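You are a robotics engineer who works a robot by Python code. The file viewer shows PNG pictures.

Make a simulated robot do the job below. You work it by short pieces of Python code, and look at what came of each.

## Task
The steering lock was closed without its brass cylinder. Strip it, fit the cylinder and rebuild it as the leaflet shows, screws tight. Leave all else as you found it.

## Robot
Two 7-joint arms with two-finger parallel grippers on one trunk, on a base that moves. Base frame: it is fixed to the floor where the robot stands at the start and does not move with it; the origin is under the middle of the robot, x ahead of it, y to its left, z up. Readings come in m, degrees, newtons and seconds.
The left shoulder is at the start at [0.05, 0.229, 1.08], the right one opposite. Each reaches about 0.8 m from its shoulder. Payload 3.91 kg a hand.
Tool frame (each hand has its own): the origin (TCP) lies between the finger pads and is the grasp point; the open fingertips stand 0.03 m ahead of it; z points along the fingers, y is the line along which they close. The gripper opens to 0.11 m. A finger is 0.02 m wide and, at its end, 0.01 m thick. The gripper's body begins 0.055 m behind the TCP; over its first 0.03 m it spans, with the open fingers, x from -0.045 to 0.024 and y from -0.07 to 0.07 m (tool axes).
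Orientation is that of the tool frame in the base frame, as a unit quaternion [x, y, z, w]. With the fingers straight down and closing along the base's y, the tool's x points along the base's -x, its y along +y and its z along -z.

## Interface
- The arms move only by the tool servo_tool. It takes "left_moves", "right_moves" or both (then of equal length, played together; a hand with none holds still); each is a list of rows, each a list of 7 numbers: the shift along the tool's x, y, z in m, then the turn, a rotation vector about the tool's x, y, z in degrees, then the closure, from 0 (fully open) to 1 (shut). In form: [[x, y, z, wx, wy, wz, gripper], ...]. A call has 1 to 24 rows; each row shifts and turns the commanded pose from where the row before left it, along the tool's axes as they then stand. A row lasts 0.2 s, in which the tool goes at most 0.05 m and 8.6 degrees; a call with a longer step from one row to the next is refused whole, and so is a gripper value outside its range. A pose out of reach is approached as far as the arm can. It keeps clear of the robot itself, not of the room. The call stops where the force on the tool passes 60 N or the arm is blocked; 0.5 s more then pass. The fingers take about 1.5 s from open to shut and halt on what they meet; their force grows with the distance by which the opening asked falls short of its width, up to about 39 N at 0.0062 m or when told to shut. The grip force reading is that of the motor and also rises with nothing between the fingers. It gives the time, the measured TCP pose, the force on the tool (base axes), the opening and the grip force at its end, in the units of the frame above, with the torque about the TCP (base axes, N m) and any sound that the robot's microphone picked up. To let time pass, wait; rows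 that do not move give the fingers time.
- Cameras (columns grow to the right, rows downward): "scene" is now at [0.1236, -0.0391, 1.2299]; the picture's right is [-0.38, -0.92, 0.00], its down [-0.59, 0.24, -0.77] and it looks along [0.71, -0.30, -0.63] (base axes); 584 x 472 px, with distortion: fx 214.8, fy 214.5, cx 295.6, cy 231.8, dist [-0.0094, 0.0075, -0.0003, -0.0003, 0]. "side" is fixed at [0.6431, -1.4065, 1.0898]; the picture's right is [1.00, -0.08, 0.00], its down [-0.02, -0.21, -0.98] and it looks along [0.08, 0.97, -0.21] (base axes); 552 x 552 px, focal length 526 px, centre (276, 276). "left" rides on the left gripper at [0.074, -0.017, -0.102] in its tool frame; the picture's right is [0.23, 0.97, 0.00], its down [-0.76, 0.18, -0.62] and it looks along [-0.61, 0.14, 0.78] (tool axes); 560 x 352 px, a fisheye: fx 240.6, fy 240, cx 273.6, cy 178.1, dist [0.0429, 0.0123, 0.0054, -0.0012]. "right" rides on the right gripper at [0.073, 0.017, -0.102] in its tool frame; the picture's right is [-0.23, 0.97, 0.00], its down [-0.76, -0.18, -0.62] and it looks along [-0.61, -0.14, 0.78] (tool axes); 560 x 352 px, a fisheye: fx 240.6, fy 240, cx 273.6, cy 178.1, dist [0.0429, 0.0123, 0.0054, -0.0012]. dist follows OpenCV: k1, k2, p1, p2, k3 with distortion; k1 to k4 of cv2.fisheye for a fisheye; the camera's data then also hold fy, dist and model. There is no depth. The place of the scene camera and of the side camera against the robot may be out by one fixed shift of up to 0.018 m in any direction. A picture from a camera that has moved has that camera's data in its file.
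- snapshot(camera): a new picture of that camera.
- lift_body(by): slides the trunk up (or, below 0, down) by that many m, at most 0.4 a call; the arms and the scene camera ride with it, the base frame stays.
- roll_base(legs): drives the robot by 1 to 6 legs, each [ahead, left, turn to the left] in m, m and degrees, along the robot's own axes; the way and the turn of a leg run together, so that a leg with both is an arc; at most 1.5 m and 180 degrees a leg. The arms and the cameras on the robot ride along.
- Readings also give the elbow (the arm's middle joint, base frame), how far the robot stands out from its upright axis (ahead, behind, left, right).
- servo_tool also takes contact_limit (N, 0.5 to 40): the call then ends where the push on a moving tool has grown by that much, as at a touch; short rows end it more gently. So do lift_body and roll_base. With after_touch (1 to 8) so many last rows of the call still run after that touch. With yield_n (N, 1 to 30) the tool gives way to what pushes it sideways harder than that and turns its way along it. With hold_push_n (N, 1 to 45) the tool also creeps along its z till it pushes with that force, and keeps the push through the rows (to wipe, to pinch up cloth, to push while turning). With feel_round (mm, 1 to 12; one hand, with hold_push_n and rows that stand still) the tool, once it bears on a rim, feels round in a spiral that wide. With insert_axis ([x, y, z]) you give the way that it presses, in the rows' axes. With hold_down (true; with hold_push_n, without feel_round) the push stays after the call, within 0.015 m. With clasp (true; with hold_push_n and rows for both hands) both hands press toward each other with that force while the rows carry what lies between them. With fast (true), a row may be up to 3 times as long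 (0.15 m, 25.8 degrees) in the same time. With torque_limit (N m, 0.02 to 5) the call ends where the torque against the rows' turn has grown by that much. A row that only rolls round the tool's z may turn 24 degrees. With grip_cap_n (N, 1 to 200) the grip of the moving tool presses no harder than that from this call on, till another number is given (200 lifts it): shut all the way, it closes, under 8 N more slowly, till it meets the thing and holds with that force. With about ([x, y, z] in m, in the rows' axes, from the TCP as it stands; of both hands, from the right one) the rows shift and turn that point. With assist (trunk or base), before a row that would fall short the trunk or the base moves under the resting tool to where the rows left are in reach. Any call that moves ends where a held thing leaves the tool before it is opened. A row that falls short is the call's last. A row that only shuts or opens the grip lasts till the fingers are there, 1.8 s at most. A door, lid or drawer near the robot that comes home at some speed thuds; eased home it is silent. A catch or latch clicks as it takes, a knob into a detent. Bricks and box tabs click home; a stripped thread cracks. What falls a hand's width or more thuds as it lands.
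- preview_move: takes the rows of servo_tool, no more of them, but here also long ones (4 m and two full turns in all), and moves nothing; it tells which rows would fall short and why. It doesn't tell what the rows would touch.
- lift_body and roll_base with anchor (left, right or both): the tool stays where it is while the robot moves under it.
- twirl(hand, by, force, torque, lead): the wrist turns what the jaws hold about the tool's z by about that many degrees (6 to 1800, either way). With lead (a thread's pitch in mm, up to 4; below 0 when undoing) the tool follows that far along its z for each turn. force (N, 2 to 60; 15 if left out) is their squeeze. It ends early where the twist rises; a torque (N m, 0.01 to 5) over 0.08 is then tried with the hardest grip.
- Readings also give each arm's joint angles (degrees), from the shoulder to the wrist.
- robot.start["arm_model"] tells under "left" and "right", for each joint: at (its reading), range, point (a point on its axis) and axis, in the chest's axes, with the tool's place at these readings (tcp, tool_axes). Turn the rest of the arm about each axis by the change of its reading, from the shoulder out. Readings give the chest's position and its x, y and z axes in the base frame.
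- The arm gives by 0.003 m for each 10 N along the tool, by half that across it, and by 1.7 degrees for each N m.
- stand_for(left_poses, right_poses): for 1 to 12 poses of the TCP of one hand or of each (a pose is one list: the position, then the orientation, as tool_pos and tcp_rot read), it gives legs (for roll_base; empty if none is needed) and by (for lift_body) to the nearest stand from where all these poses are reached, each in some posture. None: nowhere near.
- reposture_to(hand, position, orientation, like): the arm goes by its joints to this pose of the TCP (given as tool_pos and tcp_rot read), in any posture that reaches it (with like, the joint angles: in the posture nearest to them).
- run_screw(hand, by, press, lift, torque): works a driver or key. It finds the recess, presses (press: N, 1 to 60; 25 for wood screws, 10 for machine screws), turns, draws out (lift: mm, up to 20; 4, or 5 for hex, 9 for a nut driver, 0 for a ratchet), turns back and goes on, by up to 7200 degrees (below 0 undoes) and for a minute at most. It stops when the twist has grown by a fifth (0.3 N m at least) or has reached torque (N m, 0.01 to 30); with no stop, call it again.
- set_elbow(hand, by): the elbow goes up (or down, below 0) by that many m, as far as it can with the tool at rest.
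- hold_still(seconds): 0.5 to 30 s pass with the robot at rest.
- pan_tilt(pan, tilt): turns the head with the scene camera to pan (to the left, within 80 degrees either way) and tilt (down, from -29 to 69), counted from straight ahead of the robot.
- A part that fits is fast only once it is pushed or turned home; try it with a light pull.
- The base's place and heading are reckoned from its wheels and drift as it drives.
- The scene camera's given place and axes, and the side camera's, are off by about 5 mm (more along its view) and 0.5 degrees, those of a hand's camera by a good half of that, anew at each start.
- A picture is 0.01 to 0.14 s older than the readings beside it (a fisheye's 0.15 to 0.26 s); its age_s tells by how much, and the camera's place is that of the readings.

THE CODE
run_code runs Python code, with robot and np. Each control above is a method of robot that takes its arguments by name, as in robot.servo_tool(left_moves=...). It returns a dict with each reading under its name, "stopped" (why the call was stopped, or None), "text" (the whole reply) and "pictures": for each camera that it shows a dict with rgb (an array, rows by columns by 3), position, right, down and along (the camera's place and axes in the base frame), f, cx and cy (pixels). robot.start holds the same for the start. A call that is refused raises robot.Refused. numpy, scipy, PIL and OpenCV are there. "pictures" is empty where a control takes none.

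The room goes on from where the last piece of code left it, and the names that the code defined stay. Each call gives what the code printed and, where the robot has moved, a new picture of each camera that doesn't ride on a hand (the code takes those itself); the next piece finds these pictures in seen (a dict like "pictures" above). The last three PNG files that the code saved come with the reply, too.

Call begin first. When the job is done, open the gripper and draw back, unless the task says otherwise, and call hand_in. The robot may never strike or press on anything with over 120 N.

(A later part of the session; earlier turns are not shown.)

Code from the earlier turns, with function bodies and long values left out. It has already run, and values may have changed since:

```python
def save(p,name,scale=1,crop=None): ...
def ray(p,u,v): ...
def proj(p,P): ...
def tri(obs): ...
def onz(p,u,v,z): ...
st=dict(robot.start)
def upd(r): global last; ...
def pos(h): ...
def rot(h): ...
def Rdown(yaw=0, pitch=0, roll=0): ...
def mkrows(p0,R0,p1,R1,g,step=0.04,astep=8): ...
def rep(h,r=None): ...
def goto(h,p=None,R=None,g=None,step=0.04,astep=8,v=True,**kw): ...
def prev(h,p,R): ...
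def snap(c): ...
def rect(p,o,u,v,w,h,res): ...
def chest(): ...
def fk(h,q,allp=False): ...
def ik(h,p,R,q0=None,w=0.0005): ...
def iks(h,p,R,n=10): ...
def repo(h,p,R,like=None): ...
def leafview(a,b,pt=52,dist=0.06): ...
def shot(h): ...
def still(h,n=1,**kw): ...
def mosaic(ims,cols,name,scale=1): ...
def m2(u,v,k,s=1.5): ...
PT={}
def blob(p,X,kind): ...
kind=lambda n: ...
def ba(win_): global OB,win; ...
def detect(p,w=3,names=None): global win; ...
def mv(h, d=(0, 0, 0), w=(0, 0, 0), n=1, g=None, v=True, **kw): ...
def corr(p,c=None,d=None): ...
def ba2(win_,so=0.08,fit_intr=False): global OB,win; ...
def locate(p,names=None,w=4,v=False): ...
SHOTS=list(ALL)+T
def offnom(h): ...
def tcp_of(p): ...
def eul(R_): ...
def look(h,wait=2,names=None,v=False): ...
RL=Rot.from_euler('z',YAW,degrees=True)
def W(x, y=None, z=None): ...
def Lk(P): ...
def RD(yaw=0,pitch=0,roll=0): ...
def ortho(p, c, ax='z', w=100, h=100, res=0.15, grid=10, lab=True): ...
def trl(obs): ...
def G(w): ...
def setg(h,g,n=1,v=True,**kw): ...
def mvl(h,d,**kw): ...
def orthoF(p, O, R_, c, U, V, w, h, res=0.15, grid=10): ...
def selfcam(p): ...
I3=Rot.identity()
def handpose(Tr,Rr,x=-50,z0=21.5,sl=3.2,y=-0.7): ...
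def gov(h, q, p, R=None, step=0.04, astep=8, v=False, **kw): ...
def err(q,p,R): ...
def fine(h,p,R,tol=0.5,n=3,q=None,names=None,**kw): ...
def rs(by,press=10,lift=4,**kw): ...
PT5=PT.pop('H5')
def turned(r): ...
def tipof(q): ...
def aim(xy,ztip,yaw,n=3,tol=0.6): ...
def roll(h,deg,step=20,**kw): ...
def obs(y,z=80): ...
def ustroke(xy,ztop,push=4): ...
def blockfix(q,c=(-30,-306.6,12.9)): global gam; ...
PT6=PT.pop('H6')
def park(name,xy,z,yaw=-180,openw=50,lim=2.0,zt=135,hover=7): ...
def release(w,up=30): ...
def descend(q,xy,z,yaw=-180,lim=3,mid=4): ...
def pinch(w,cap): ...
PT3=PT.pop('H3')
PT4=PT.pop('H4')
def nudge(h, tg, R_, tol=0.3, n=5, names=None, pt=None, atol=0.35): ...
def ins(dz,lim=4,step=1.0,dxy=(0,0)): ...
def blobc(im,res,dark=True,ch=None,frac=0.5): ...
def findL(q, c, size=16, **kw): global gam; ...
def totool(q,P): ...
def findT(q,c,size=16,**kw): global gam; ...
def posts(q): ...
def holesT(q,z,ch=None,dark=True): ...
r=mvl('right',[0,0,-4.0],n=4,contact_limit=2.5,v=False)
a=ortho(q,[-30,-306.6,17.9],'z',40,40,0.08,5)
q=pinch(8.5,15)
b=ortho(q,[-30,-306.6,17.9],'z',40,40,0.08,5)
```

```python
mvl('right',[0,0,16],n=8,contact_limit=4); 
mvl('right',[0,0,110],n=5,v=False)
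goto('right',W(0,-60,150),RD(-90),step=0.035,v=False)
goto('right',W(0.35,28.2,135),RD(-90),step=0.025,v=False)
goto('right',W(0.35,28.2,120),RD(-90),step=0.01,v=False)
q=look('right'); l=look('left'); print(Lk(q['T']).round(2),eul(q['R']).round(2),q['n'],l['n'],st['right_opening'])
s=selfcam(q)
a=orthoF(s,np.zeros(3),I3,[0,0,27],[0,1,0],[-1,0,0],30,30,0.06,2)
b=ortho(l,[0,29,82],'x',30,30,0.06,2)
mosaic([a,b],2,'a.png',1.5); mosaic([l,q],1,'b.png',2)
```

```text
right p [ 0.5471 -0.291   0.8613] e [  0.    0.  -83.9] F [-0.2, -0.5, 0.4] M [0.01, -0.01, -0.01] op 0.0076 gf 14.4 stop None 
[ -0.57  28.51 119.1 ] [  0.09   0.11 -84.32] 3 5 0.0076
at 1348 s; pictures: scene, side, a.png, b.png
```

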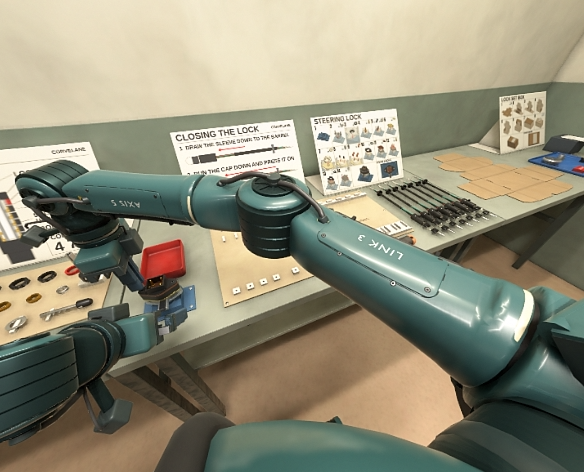

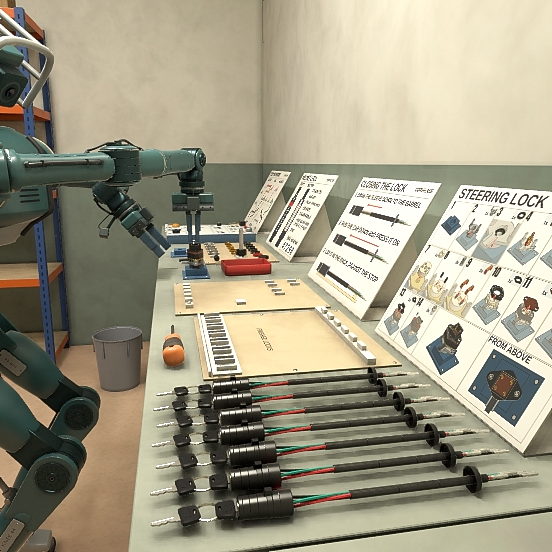

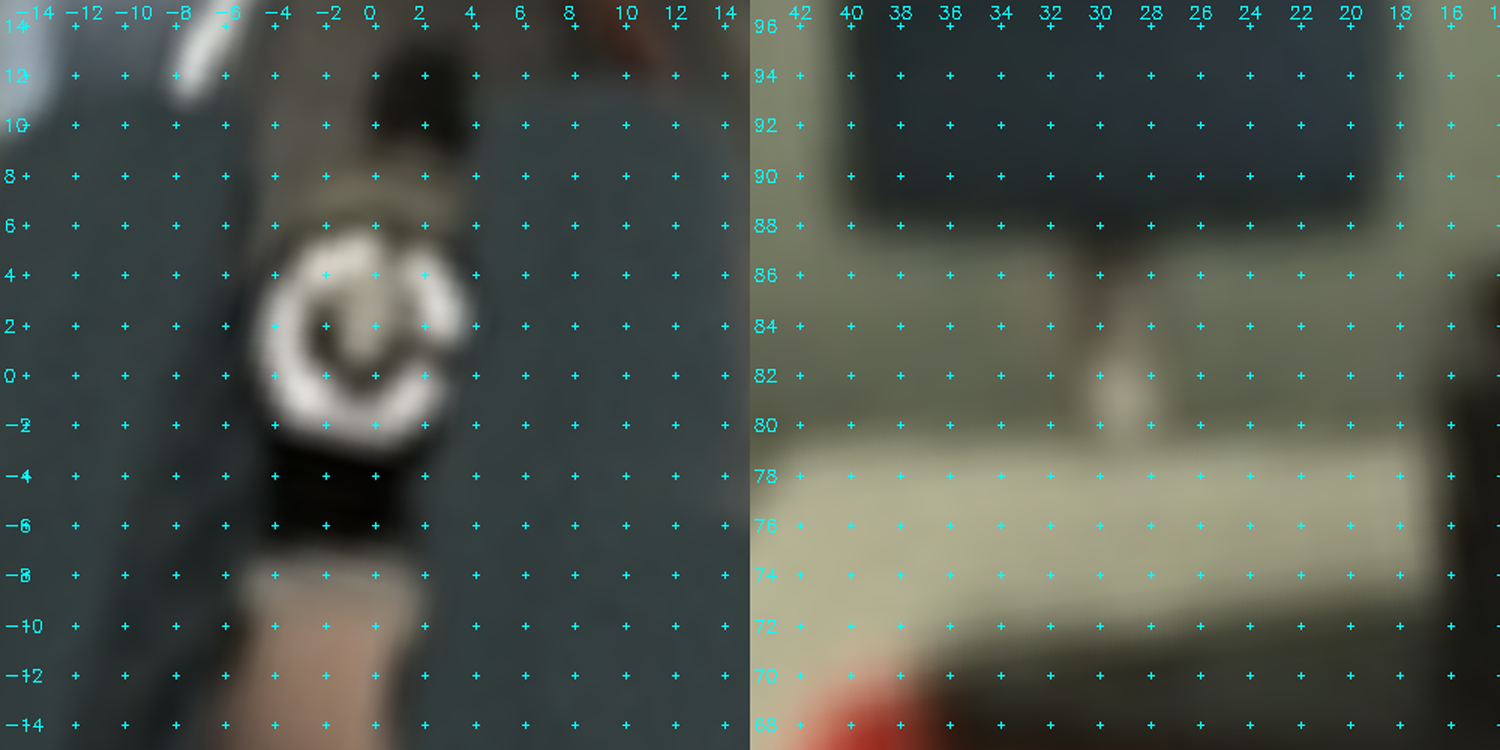

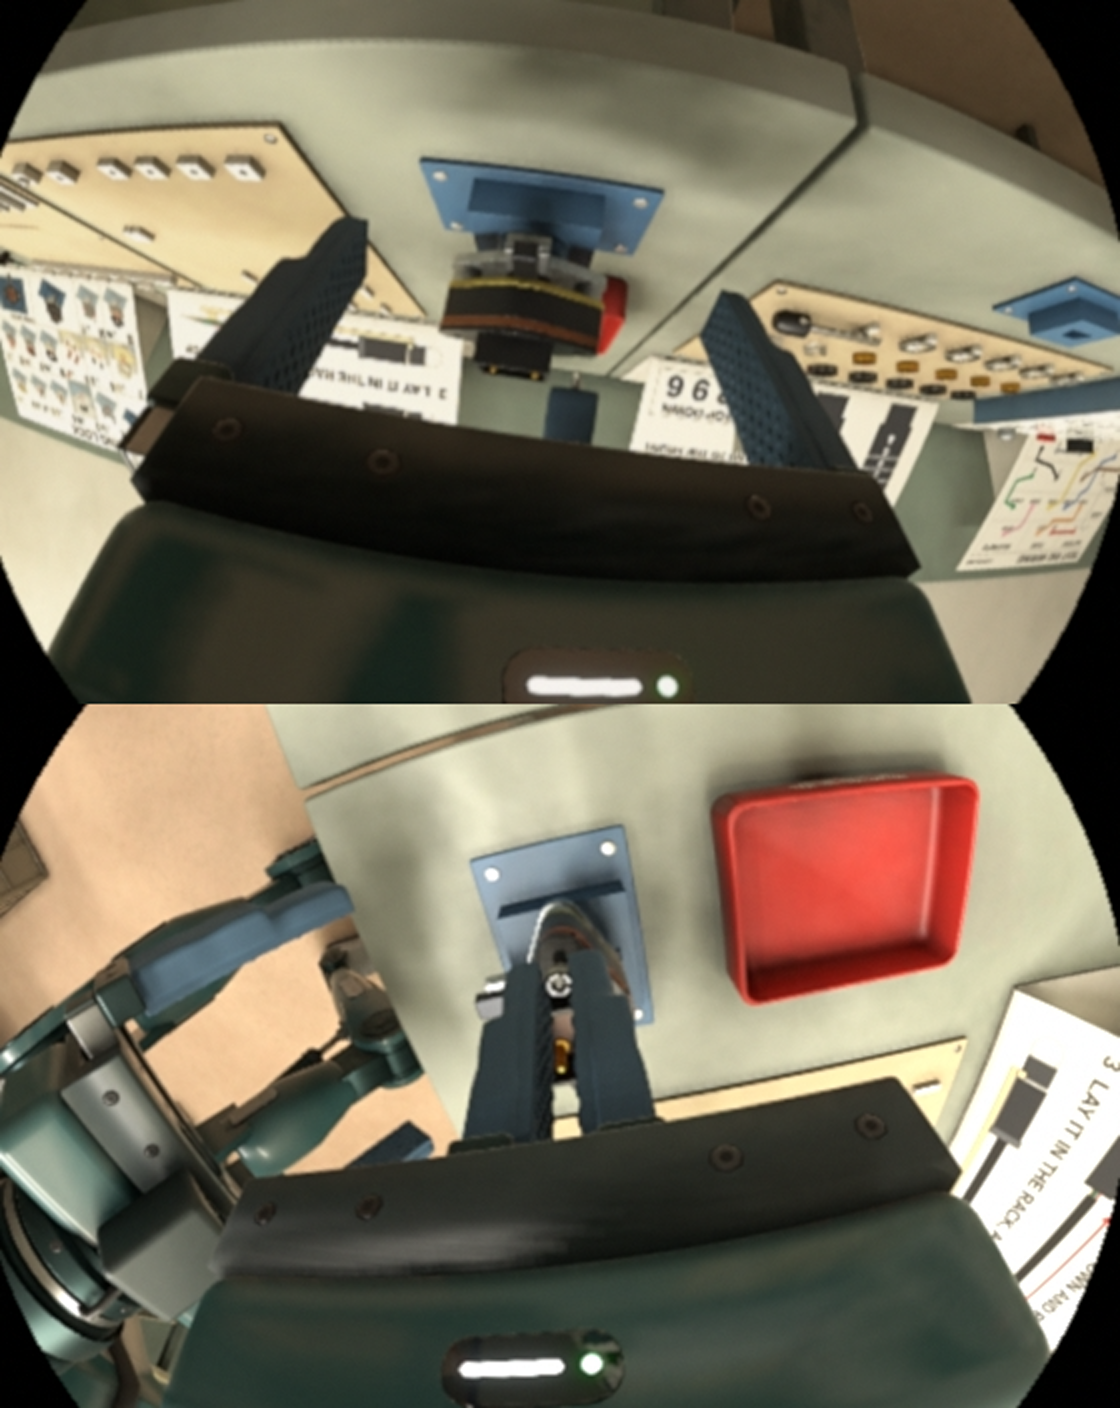

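```python
SP_=[0.9,-0.45,40]
q=nudge('right',[-0.1,29.25,72.5],RD(-90),pt=SP_,tol=0.25,n=5)
l=look('left'); print(Lk(q['T']).round(2),eul(q['R']).round(2),q['n'],l['n'])
gam=0.6
a=ortho(q,[0,29,70],'z',30,30,0.06,2)
b=ortho(l,[0,29,76],'x',30,30,0.06,2)
gam=1
mosaic([a,b],2,'a.png',1.5)
```

```text
nudge err [-0.15  0.06 -0.01] [ 0.22 -0.16 -0.32] it 3 n 3
[  0.09  28.25 112.49] [  0.16   0.22 -84.27] 3 5
at 1353 s; pictures: scene, side, a.png
```

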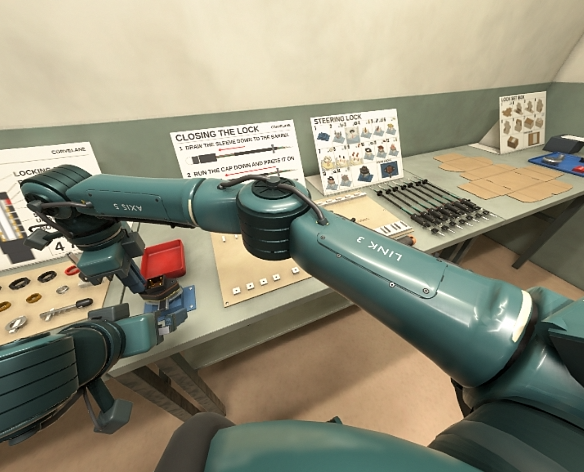

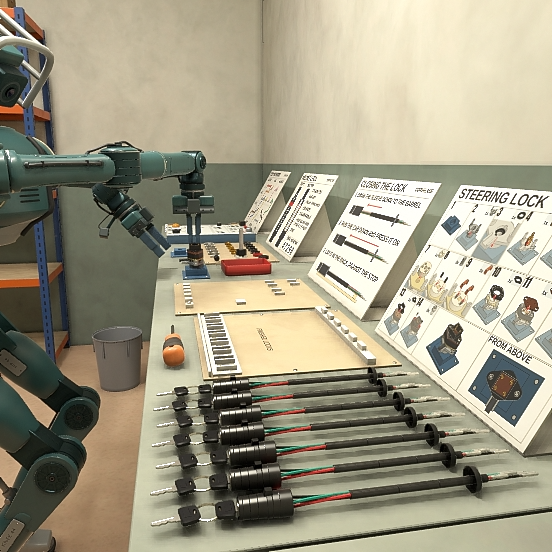

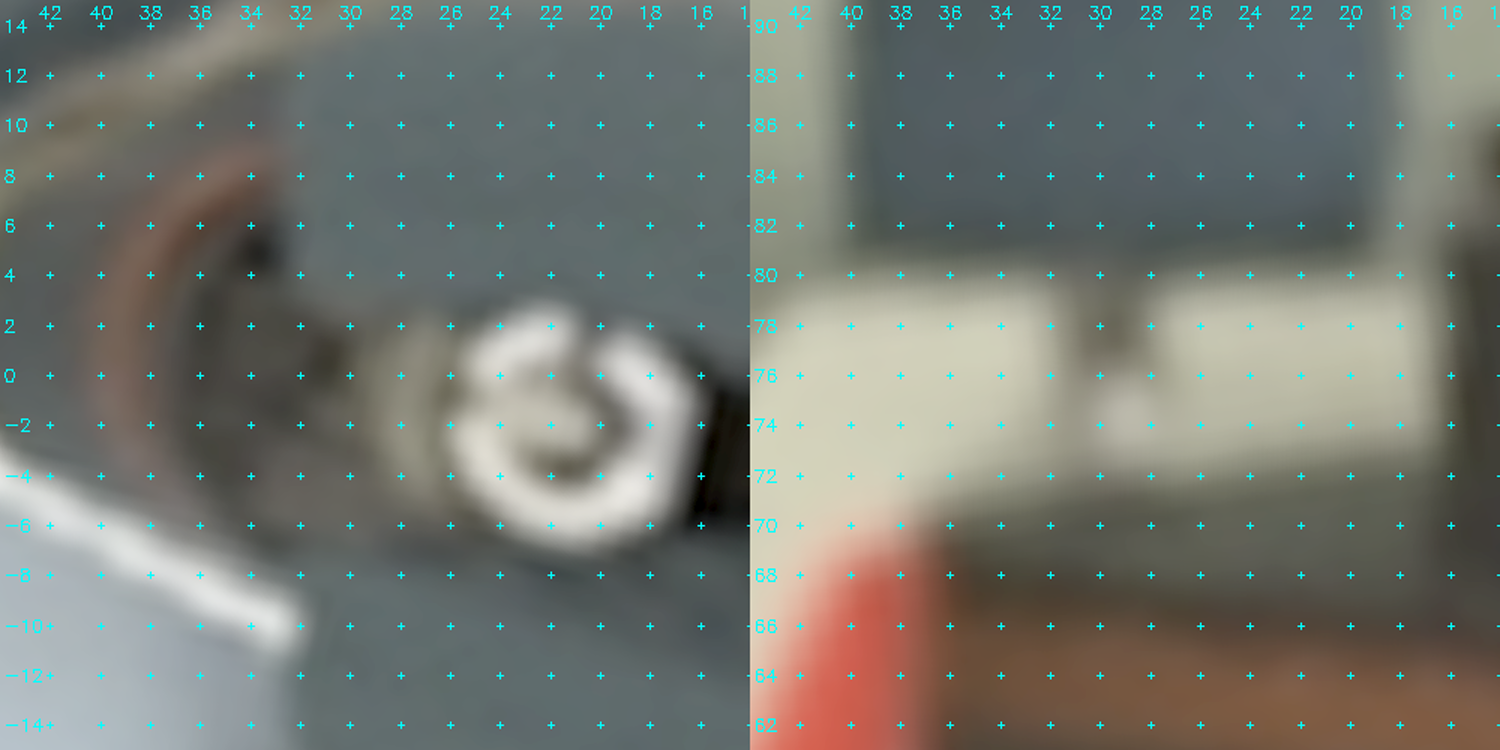

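```python
r,q=ins(-8,lim=2,step=0.5)
print(Lk(q['T']+q['R'].apply(np.array(SP_)*0.001)))
l=look('left')
gam=0.6
a=ortho(q,[0,29,79.4],'z',30,30,0.06,2)
b=ortho(l,[0,29,76],'x',30,30,0.06,2)
gam=1
mosaic([a,b],2,'a.png',1.5)
```

```text
ins [  0.51  28.26 106.57] [0.18 0.21] -83.87 F [1.5 0.2 0.8] STOP  []
[ 0.176  29.3181 66.5715]
at 1358 s; pictures: scene, side, a.png
```

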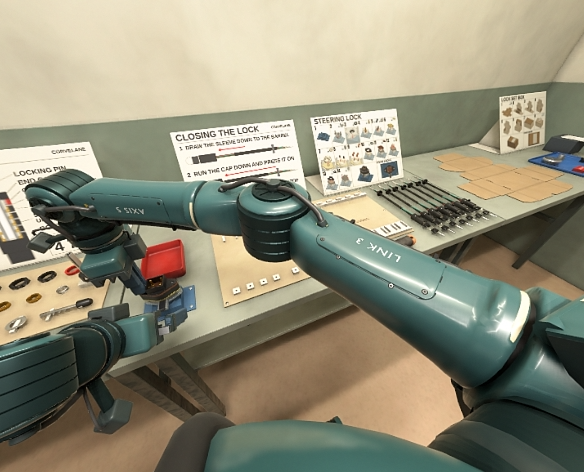

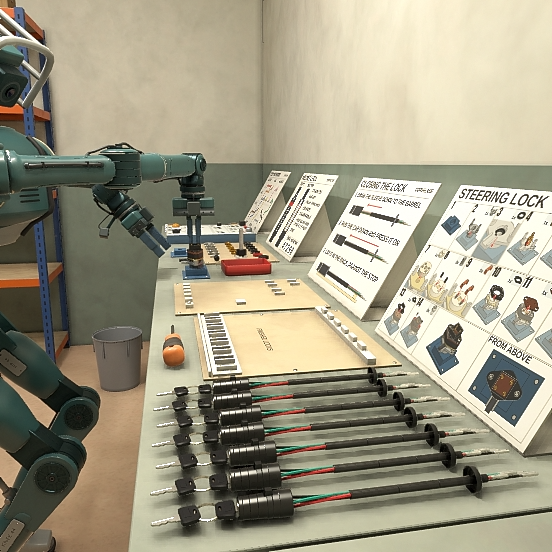

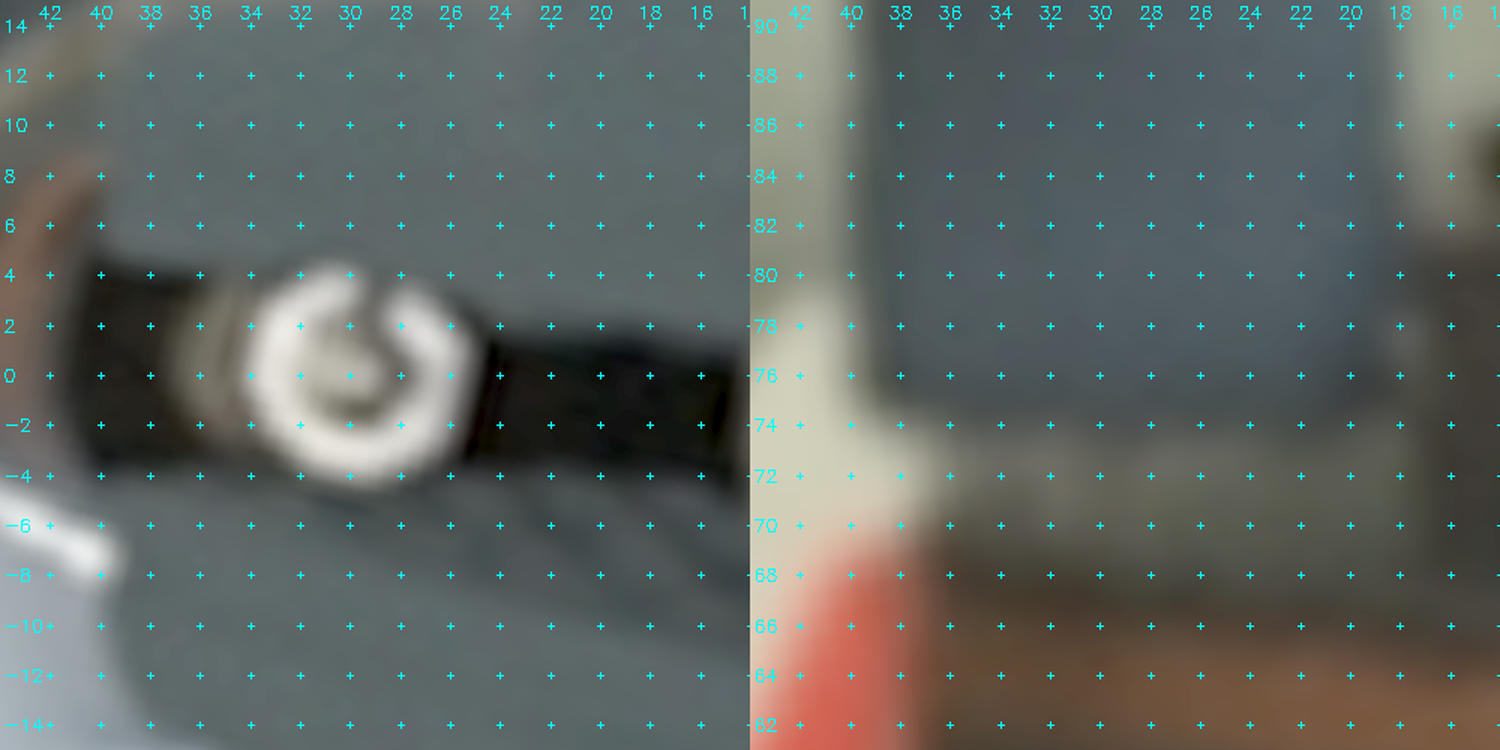

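```python
q=release(20,up=22); l=look('left')
gam=0.6
a=ortho(q,[0,29,79.4],'z',30,30,0.06,2)
b=ortho(l,[0,29,76],'x',30,30,0.06,2)
gam=1
mosaic([a,b],2,'a.png',1.5)
```

```text
at 1361 s; pictures: scene, side, a.png
```

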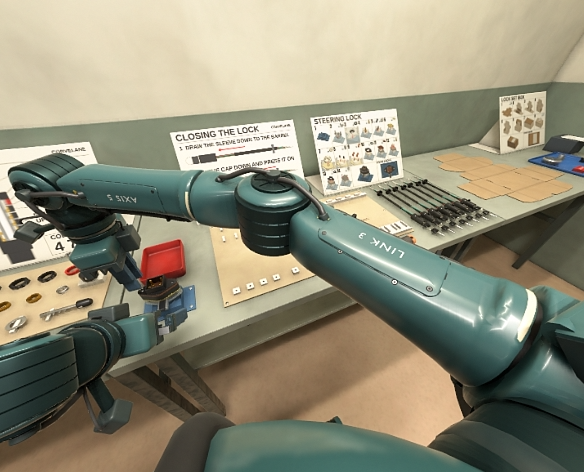

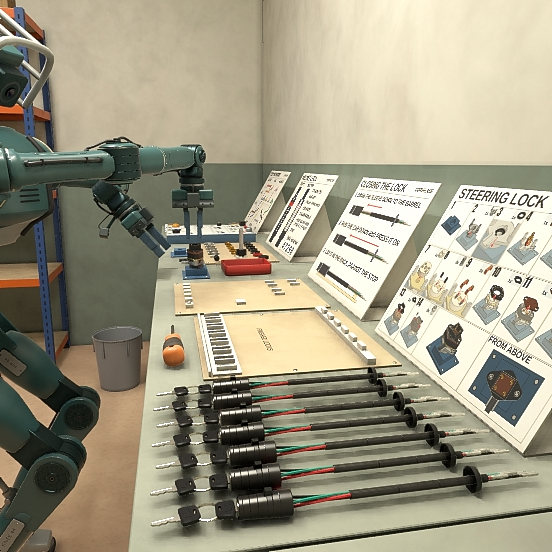

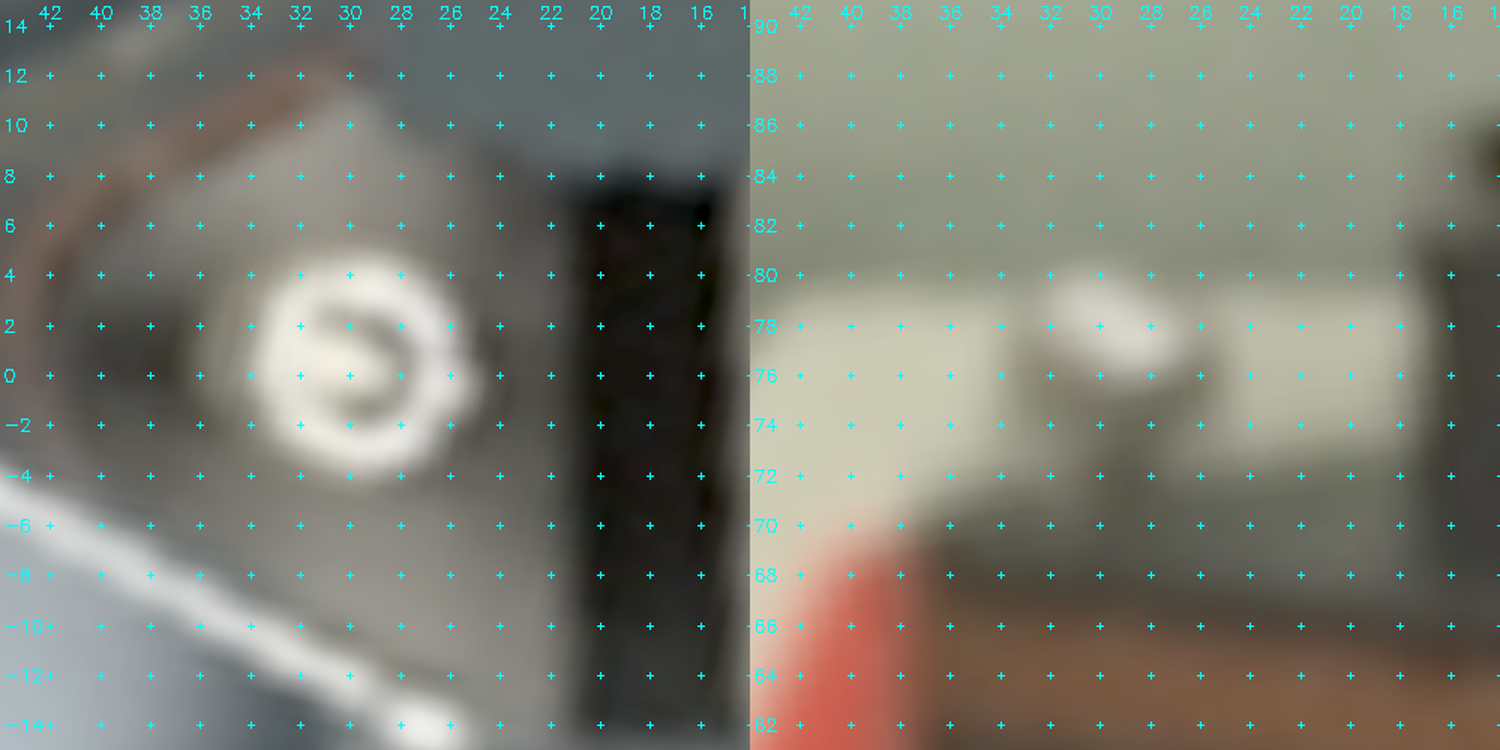

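```python
PT['H5']=PT5
mvl('right',[0,0,15],n=2,v=False)
goto('right',W(-30,-351.7,130),RD(-90),step=0.04,v=False)
goto('right',W(-29.5,-350,58),RD(-90),step=0.02,v=False)
q=look('right',v=True); print(Lk(q['T']).round(2),q['n'],eul(q['R']))
q=nudge('right',[-29.5,-352.4,49],RD(-90),tol=0.4,n=4)
a=ortho(q,[-30,-351.7,17.4],'z',40,40,0.08,5)
mosaic([a],1,'a.png',1.5); save(q,'b.png',2)
```

```text
[ -29.35 -350.65   58.58] 0 [ -0.283    0.0025 -84.2917]
nudge err [ 0.61 -0.23  1.4 ] [-0.23 -0.16  0.3 ] it 4 n 1
at 1372 s; pictures: scene, side, a.png, b.png
```

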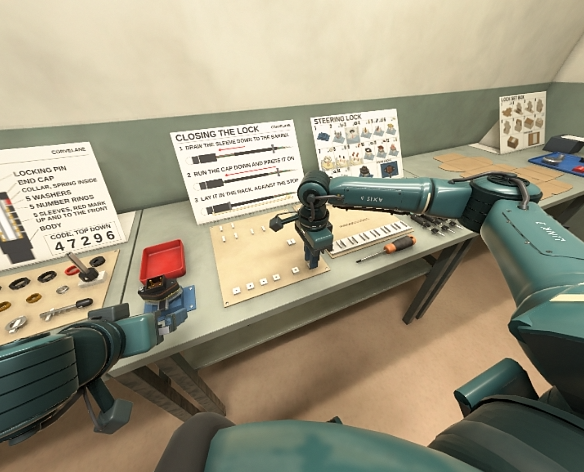

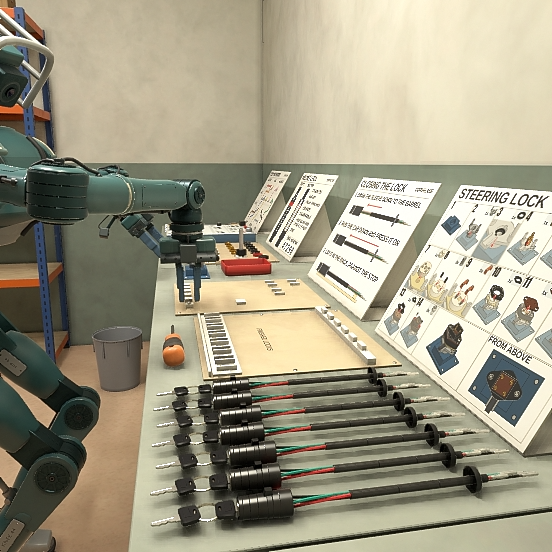

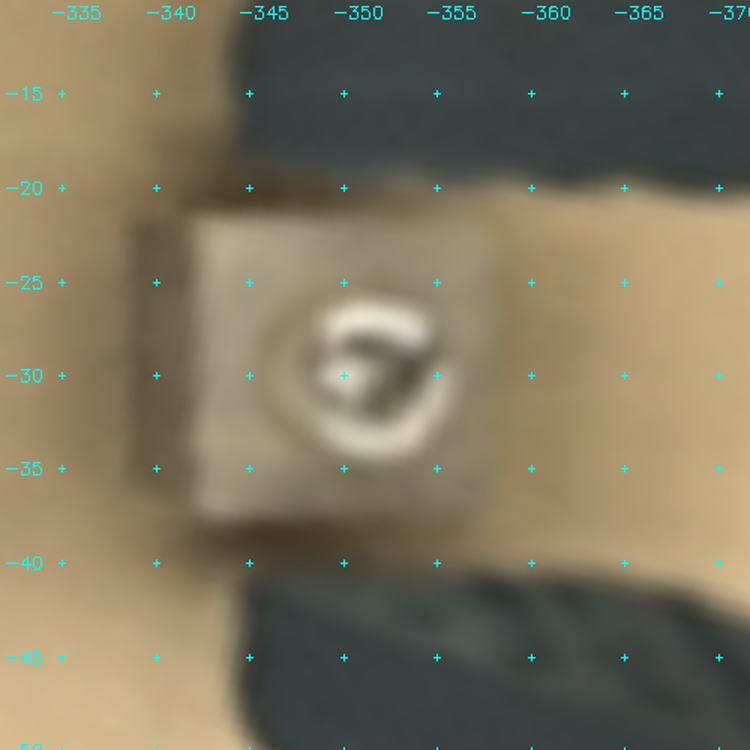

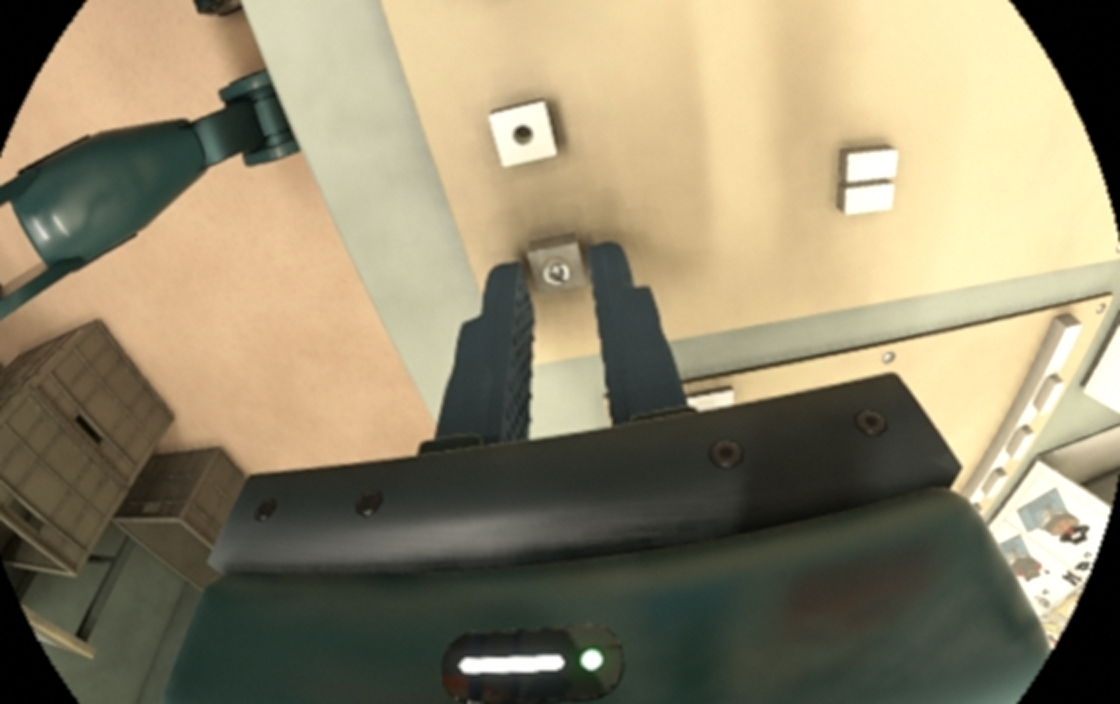

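```python
setg('right',G(13),2,v=False)
r=mvl('right',[-0.5,0,-8],n=12,contact_limit=2,v=False); q=look('right',3)
print(Lk(q['T']).round(2),Lk(pos('right')).round(2),r['stopped'],st['right_mean force'],st['right_opening'])
a=ortho(q,[-30,-351.7,17.4],'z',40,40,0.08,5)
mosaic([a],1,'a.png',1.5)
```

```text
[ -29.13 -352.65   44.14] [ -28.66 -349.12   44.3 ] stopped in row 10 (right hand): the force on the tool changed by as much as was asked; the commanded pose now lies on the row's line, as far along as the tool got [-0.23, -0.42, 0.39] 0.0127
at 1376 s; pictures: scene, side, a.png
```

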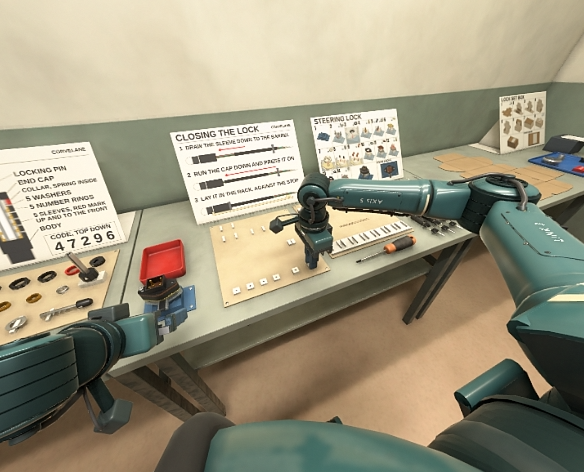

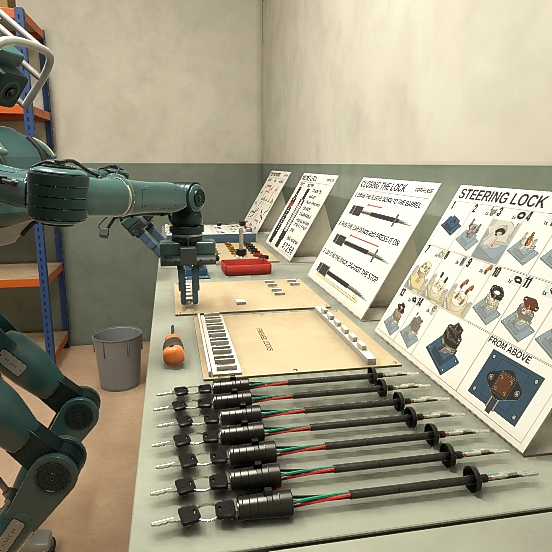

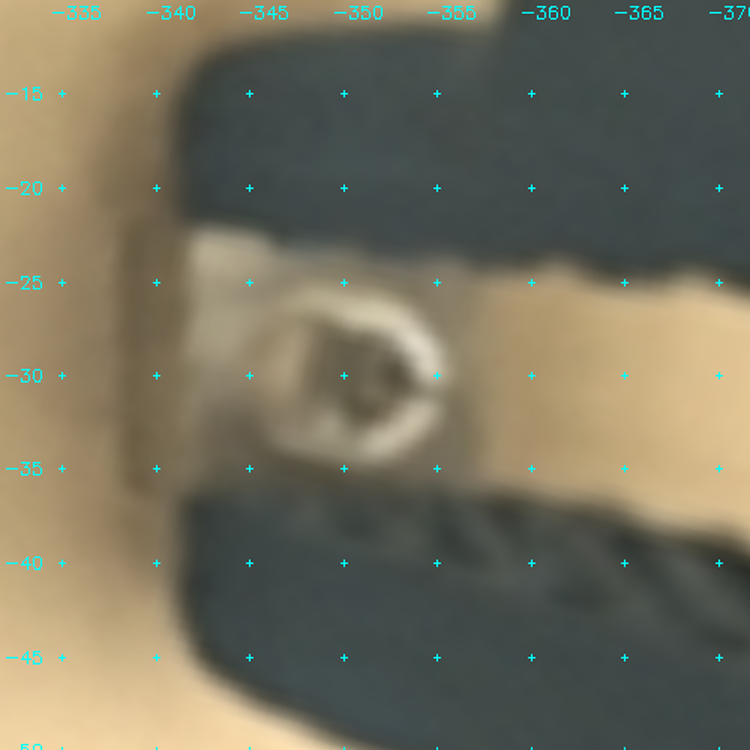

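```python
mvl('right',[-0.2,0,0.7],v=False)
setg('right',1.0,2,grip_cap_n=15,v=False); q=look('right',3)
print('pinch',Lk(q['T']).round(2),st['right_opening'],st['right_gripper_force'],st['right_mean force'])
assert 0.006<st['right_opening']<0.009
r=mvl('right',[0,0,16],n=8,contact_limit=4); assert not r['stopped']
mvl('right',[0,0,100],n=5,v=False)
goto('right',W(0,-80,150),RD(-90),step=0.035,v=False)
goto('right',W(0.35,-30,135),RD(-90),step=0.025,v=False)
goto('right',W(0.35,-30,121),RD(-90),step=0.01,v=False)
q=look('right'); l=look('left'); print(Lk(q['T']).round(2),eul(q['R']).round(2),q['n'],l['n'],st['right_opening'])
s=selfcam(q)
a=orthoF(s,np.zeros(3),I3,[0,0,27],[0,1,0],[-1,0,0],30,30,0.06,2)
b=ortho(l,[0,-29,82],'x',30,30,0.06,2)
mosaic([a,b],2,'a.png',1.5); mosaic([l,q],1,'b.png',2)
```

```text
pinch [ -29.89 -352.79   44.36] 0.0081 18.9 [0.83, -0.95, -0.01]
right p [ 0.5515 -0.3362  0.8605] e [  0.1  -0.1 -83.7] F [-0.2, 0.1, -0.1] M [0.0, -0.02, 0.04] op 0.0081 gf 18.6 stop None 
[  1.49 -31.23 121.96] [  0.02   0.15 -83.77] 4 5 0.0081
at 1386 s; pictures: scene, side, a.png, b.png
```

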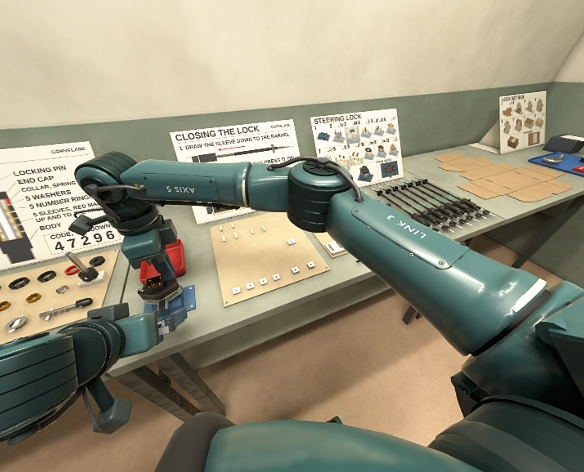

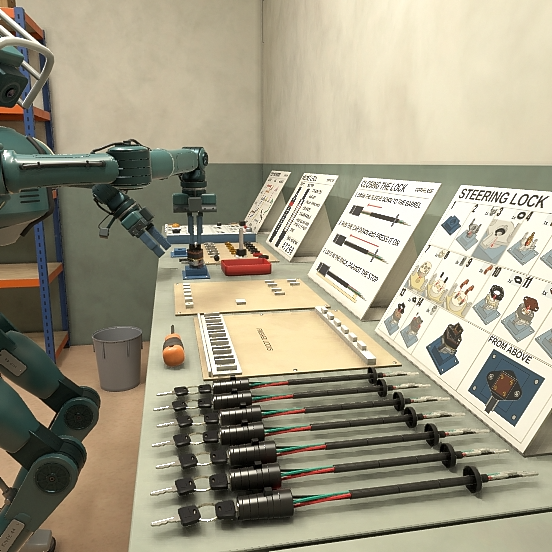

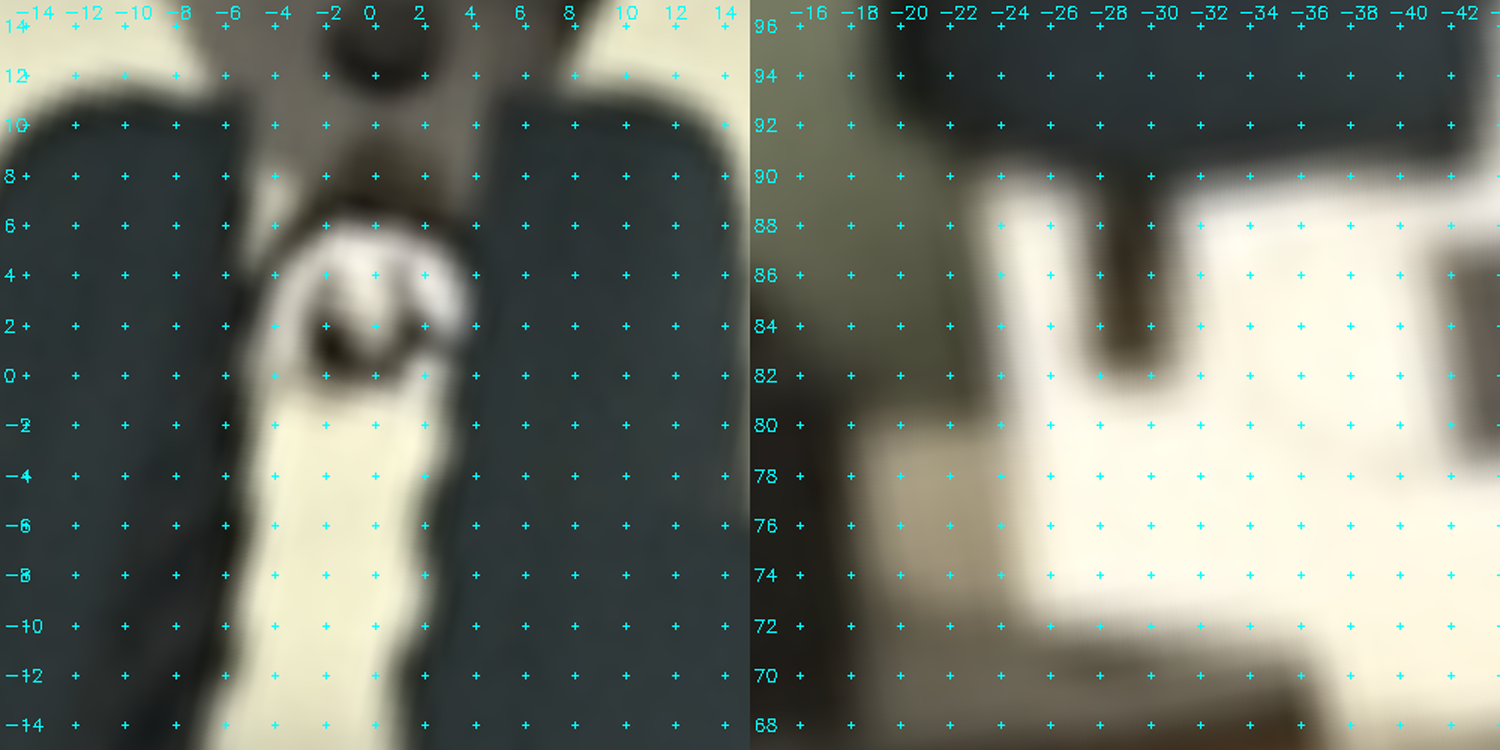

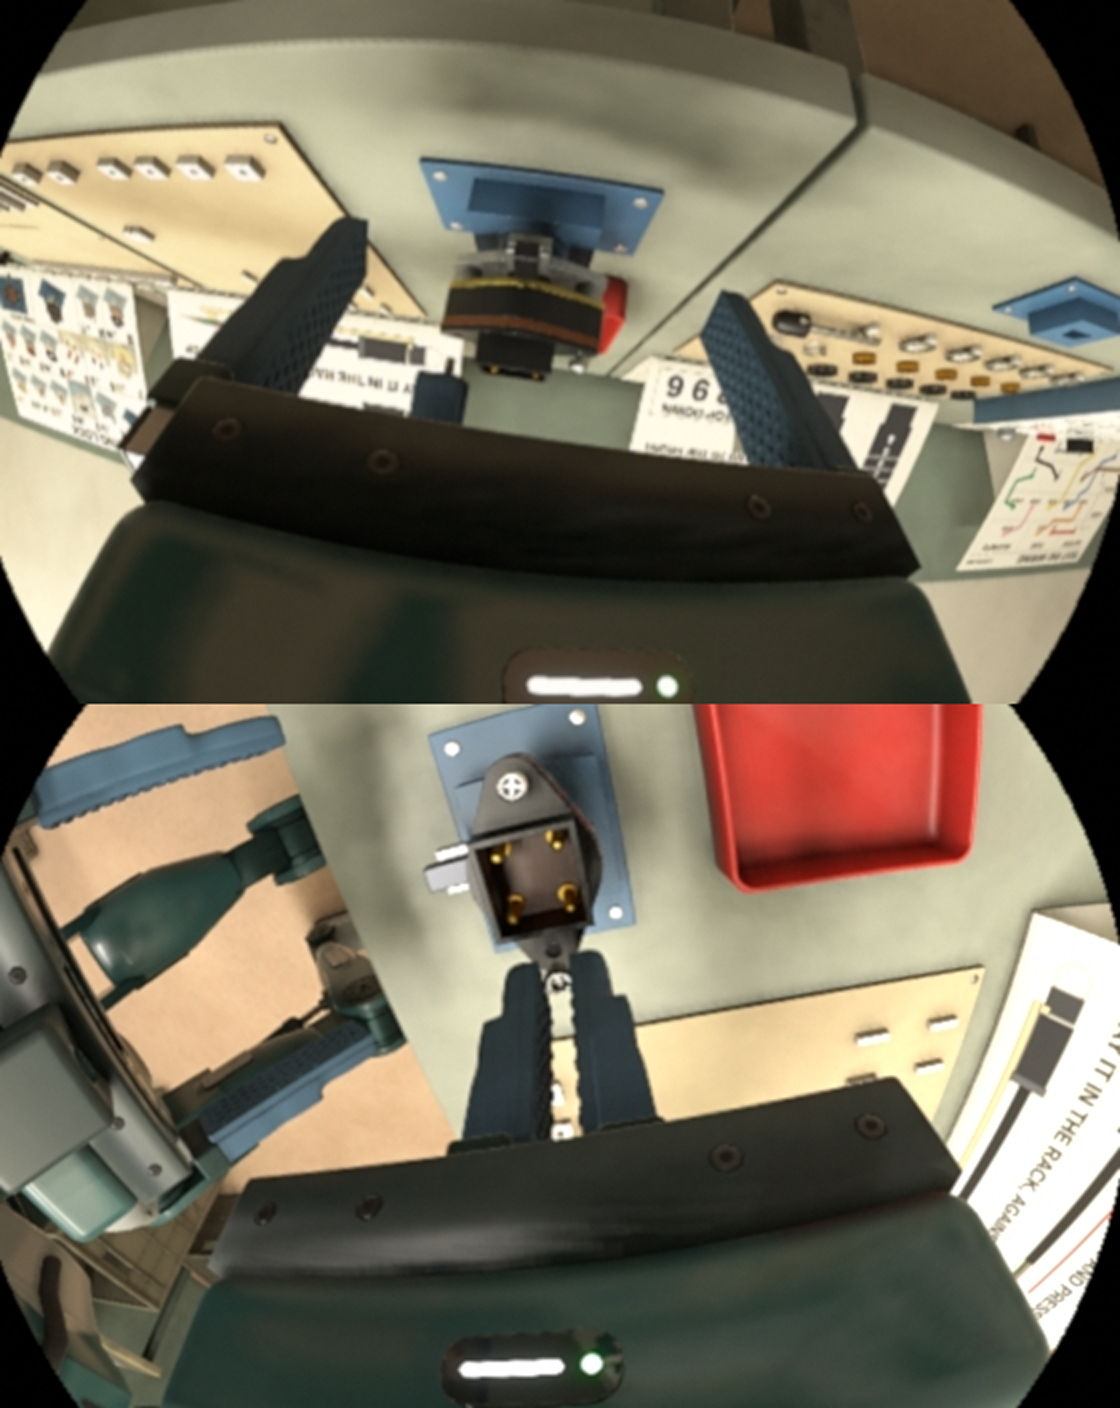

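```python
SP_=[1.85,-0.5,40.2]
q=nudge('right',[0.05,-29.0,72.5],RD(-90),pt=SP_,tol=0.25,n=5)
l=look('left')
gam=0.6; b0=ortho(l,[0,-29,76],'x',30,30,0.06,2); a0=ortho(q,[0,-29,70],'z',30,30,0.06,2); gam=1
r,q=ins(-8,lim=2,step=0.5)
print(Lk(q['T']+q['R'].apply(np.array(SP_)*0.001)))
l=look('left')
gam=0.6
a=ortho(q,[0,-29,79.4],'z',30,30,0.06,2)
b=ortho(l,[0,-29,76],'x',30,30,0.06,2)
gam=1
mosaic([a0,b0,a,b],2,'a.png',1.2)
```

```text
nudge err [ 0.04 -0.29 -0.38] [0.15 0.05 0.26] it 5 n 2
ins [  0.74 -31.3  107.14] [-0.07  0.15] -83.82 F [-0.6 -0.5 -0. ] STOP  []
[  0.1819 -29.3531  66.9443]
at 1398 s; pictures: scene, side, a.png
```

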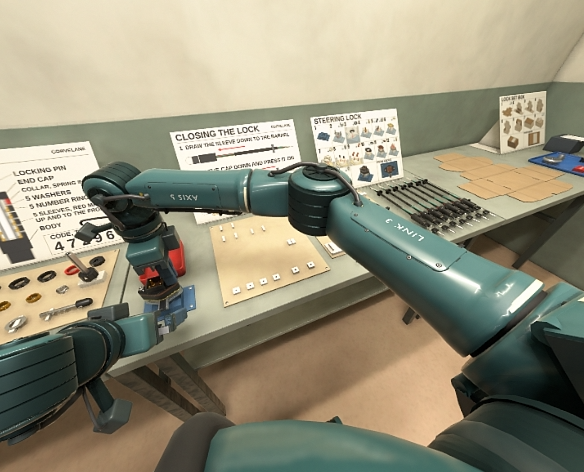

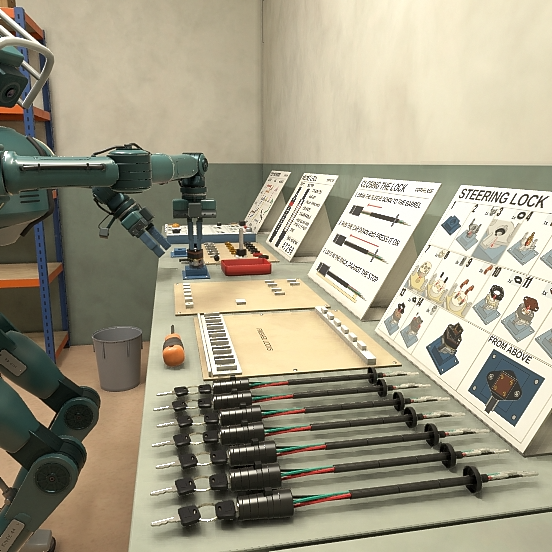

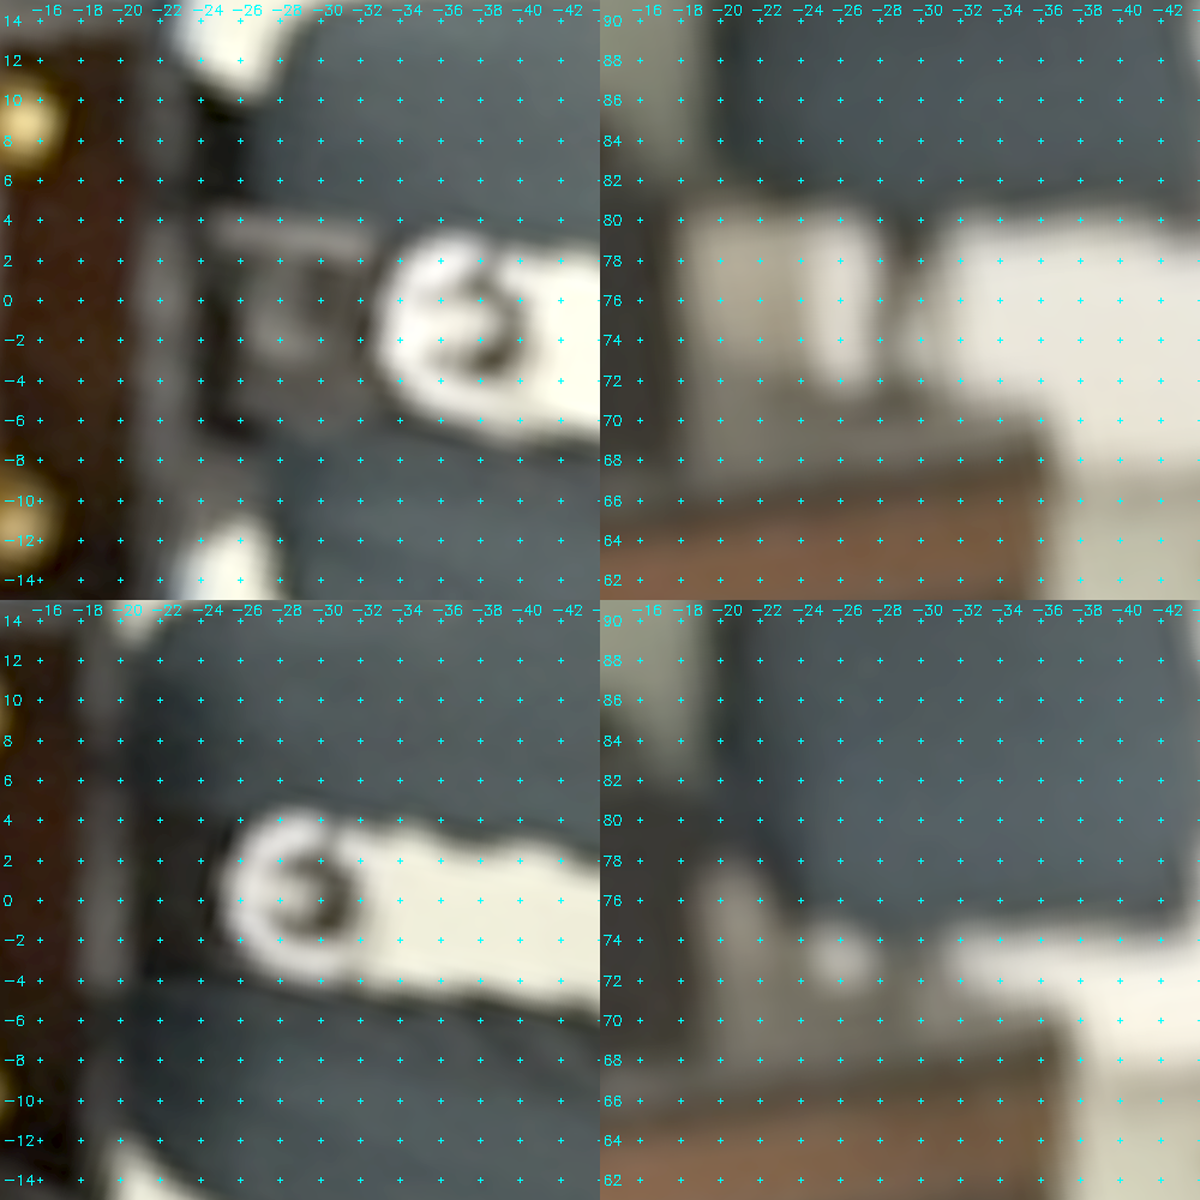

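```python
Ls=[p for p in SHOTS if p['h']=='left'][-4:]
print([p['d'].round(2) for p in Ls])
ims=[]
base=corr(Ls[-2])
for p in Ls[-3:]:
    qq=dict(base); qq['rgb']=p['rgb']; gam=0.6
    ims.append(ortho(qq,[0,0,55],'x',100,70,0.16,5)); gam=1
mosaic(ims,3,'a.png',1)
still('right',5); print(RL.inv().apply(st['right_mean force']))
```

```text
[array([-0.34, -0.36,  0.52, -0.01,  0.  , -0.01]), array([-0.26, -0.46,  0.46, -0.02, -0.  , -0.  ]), array([-0.12, -0.41,  0.32, -0.  ,  0.  , -0.01]), array([-0.25, -0.4 ,  0.48, -0.02, -0.  , -0.  ])]
[-0.4422 -0.5666  0.01  ]
at 1400 s; pictures: scene, side, a.png
```

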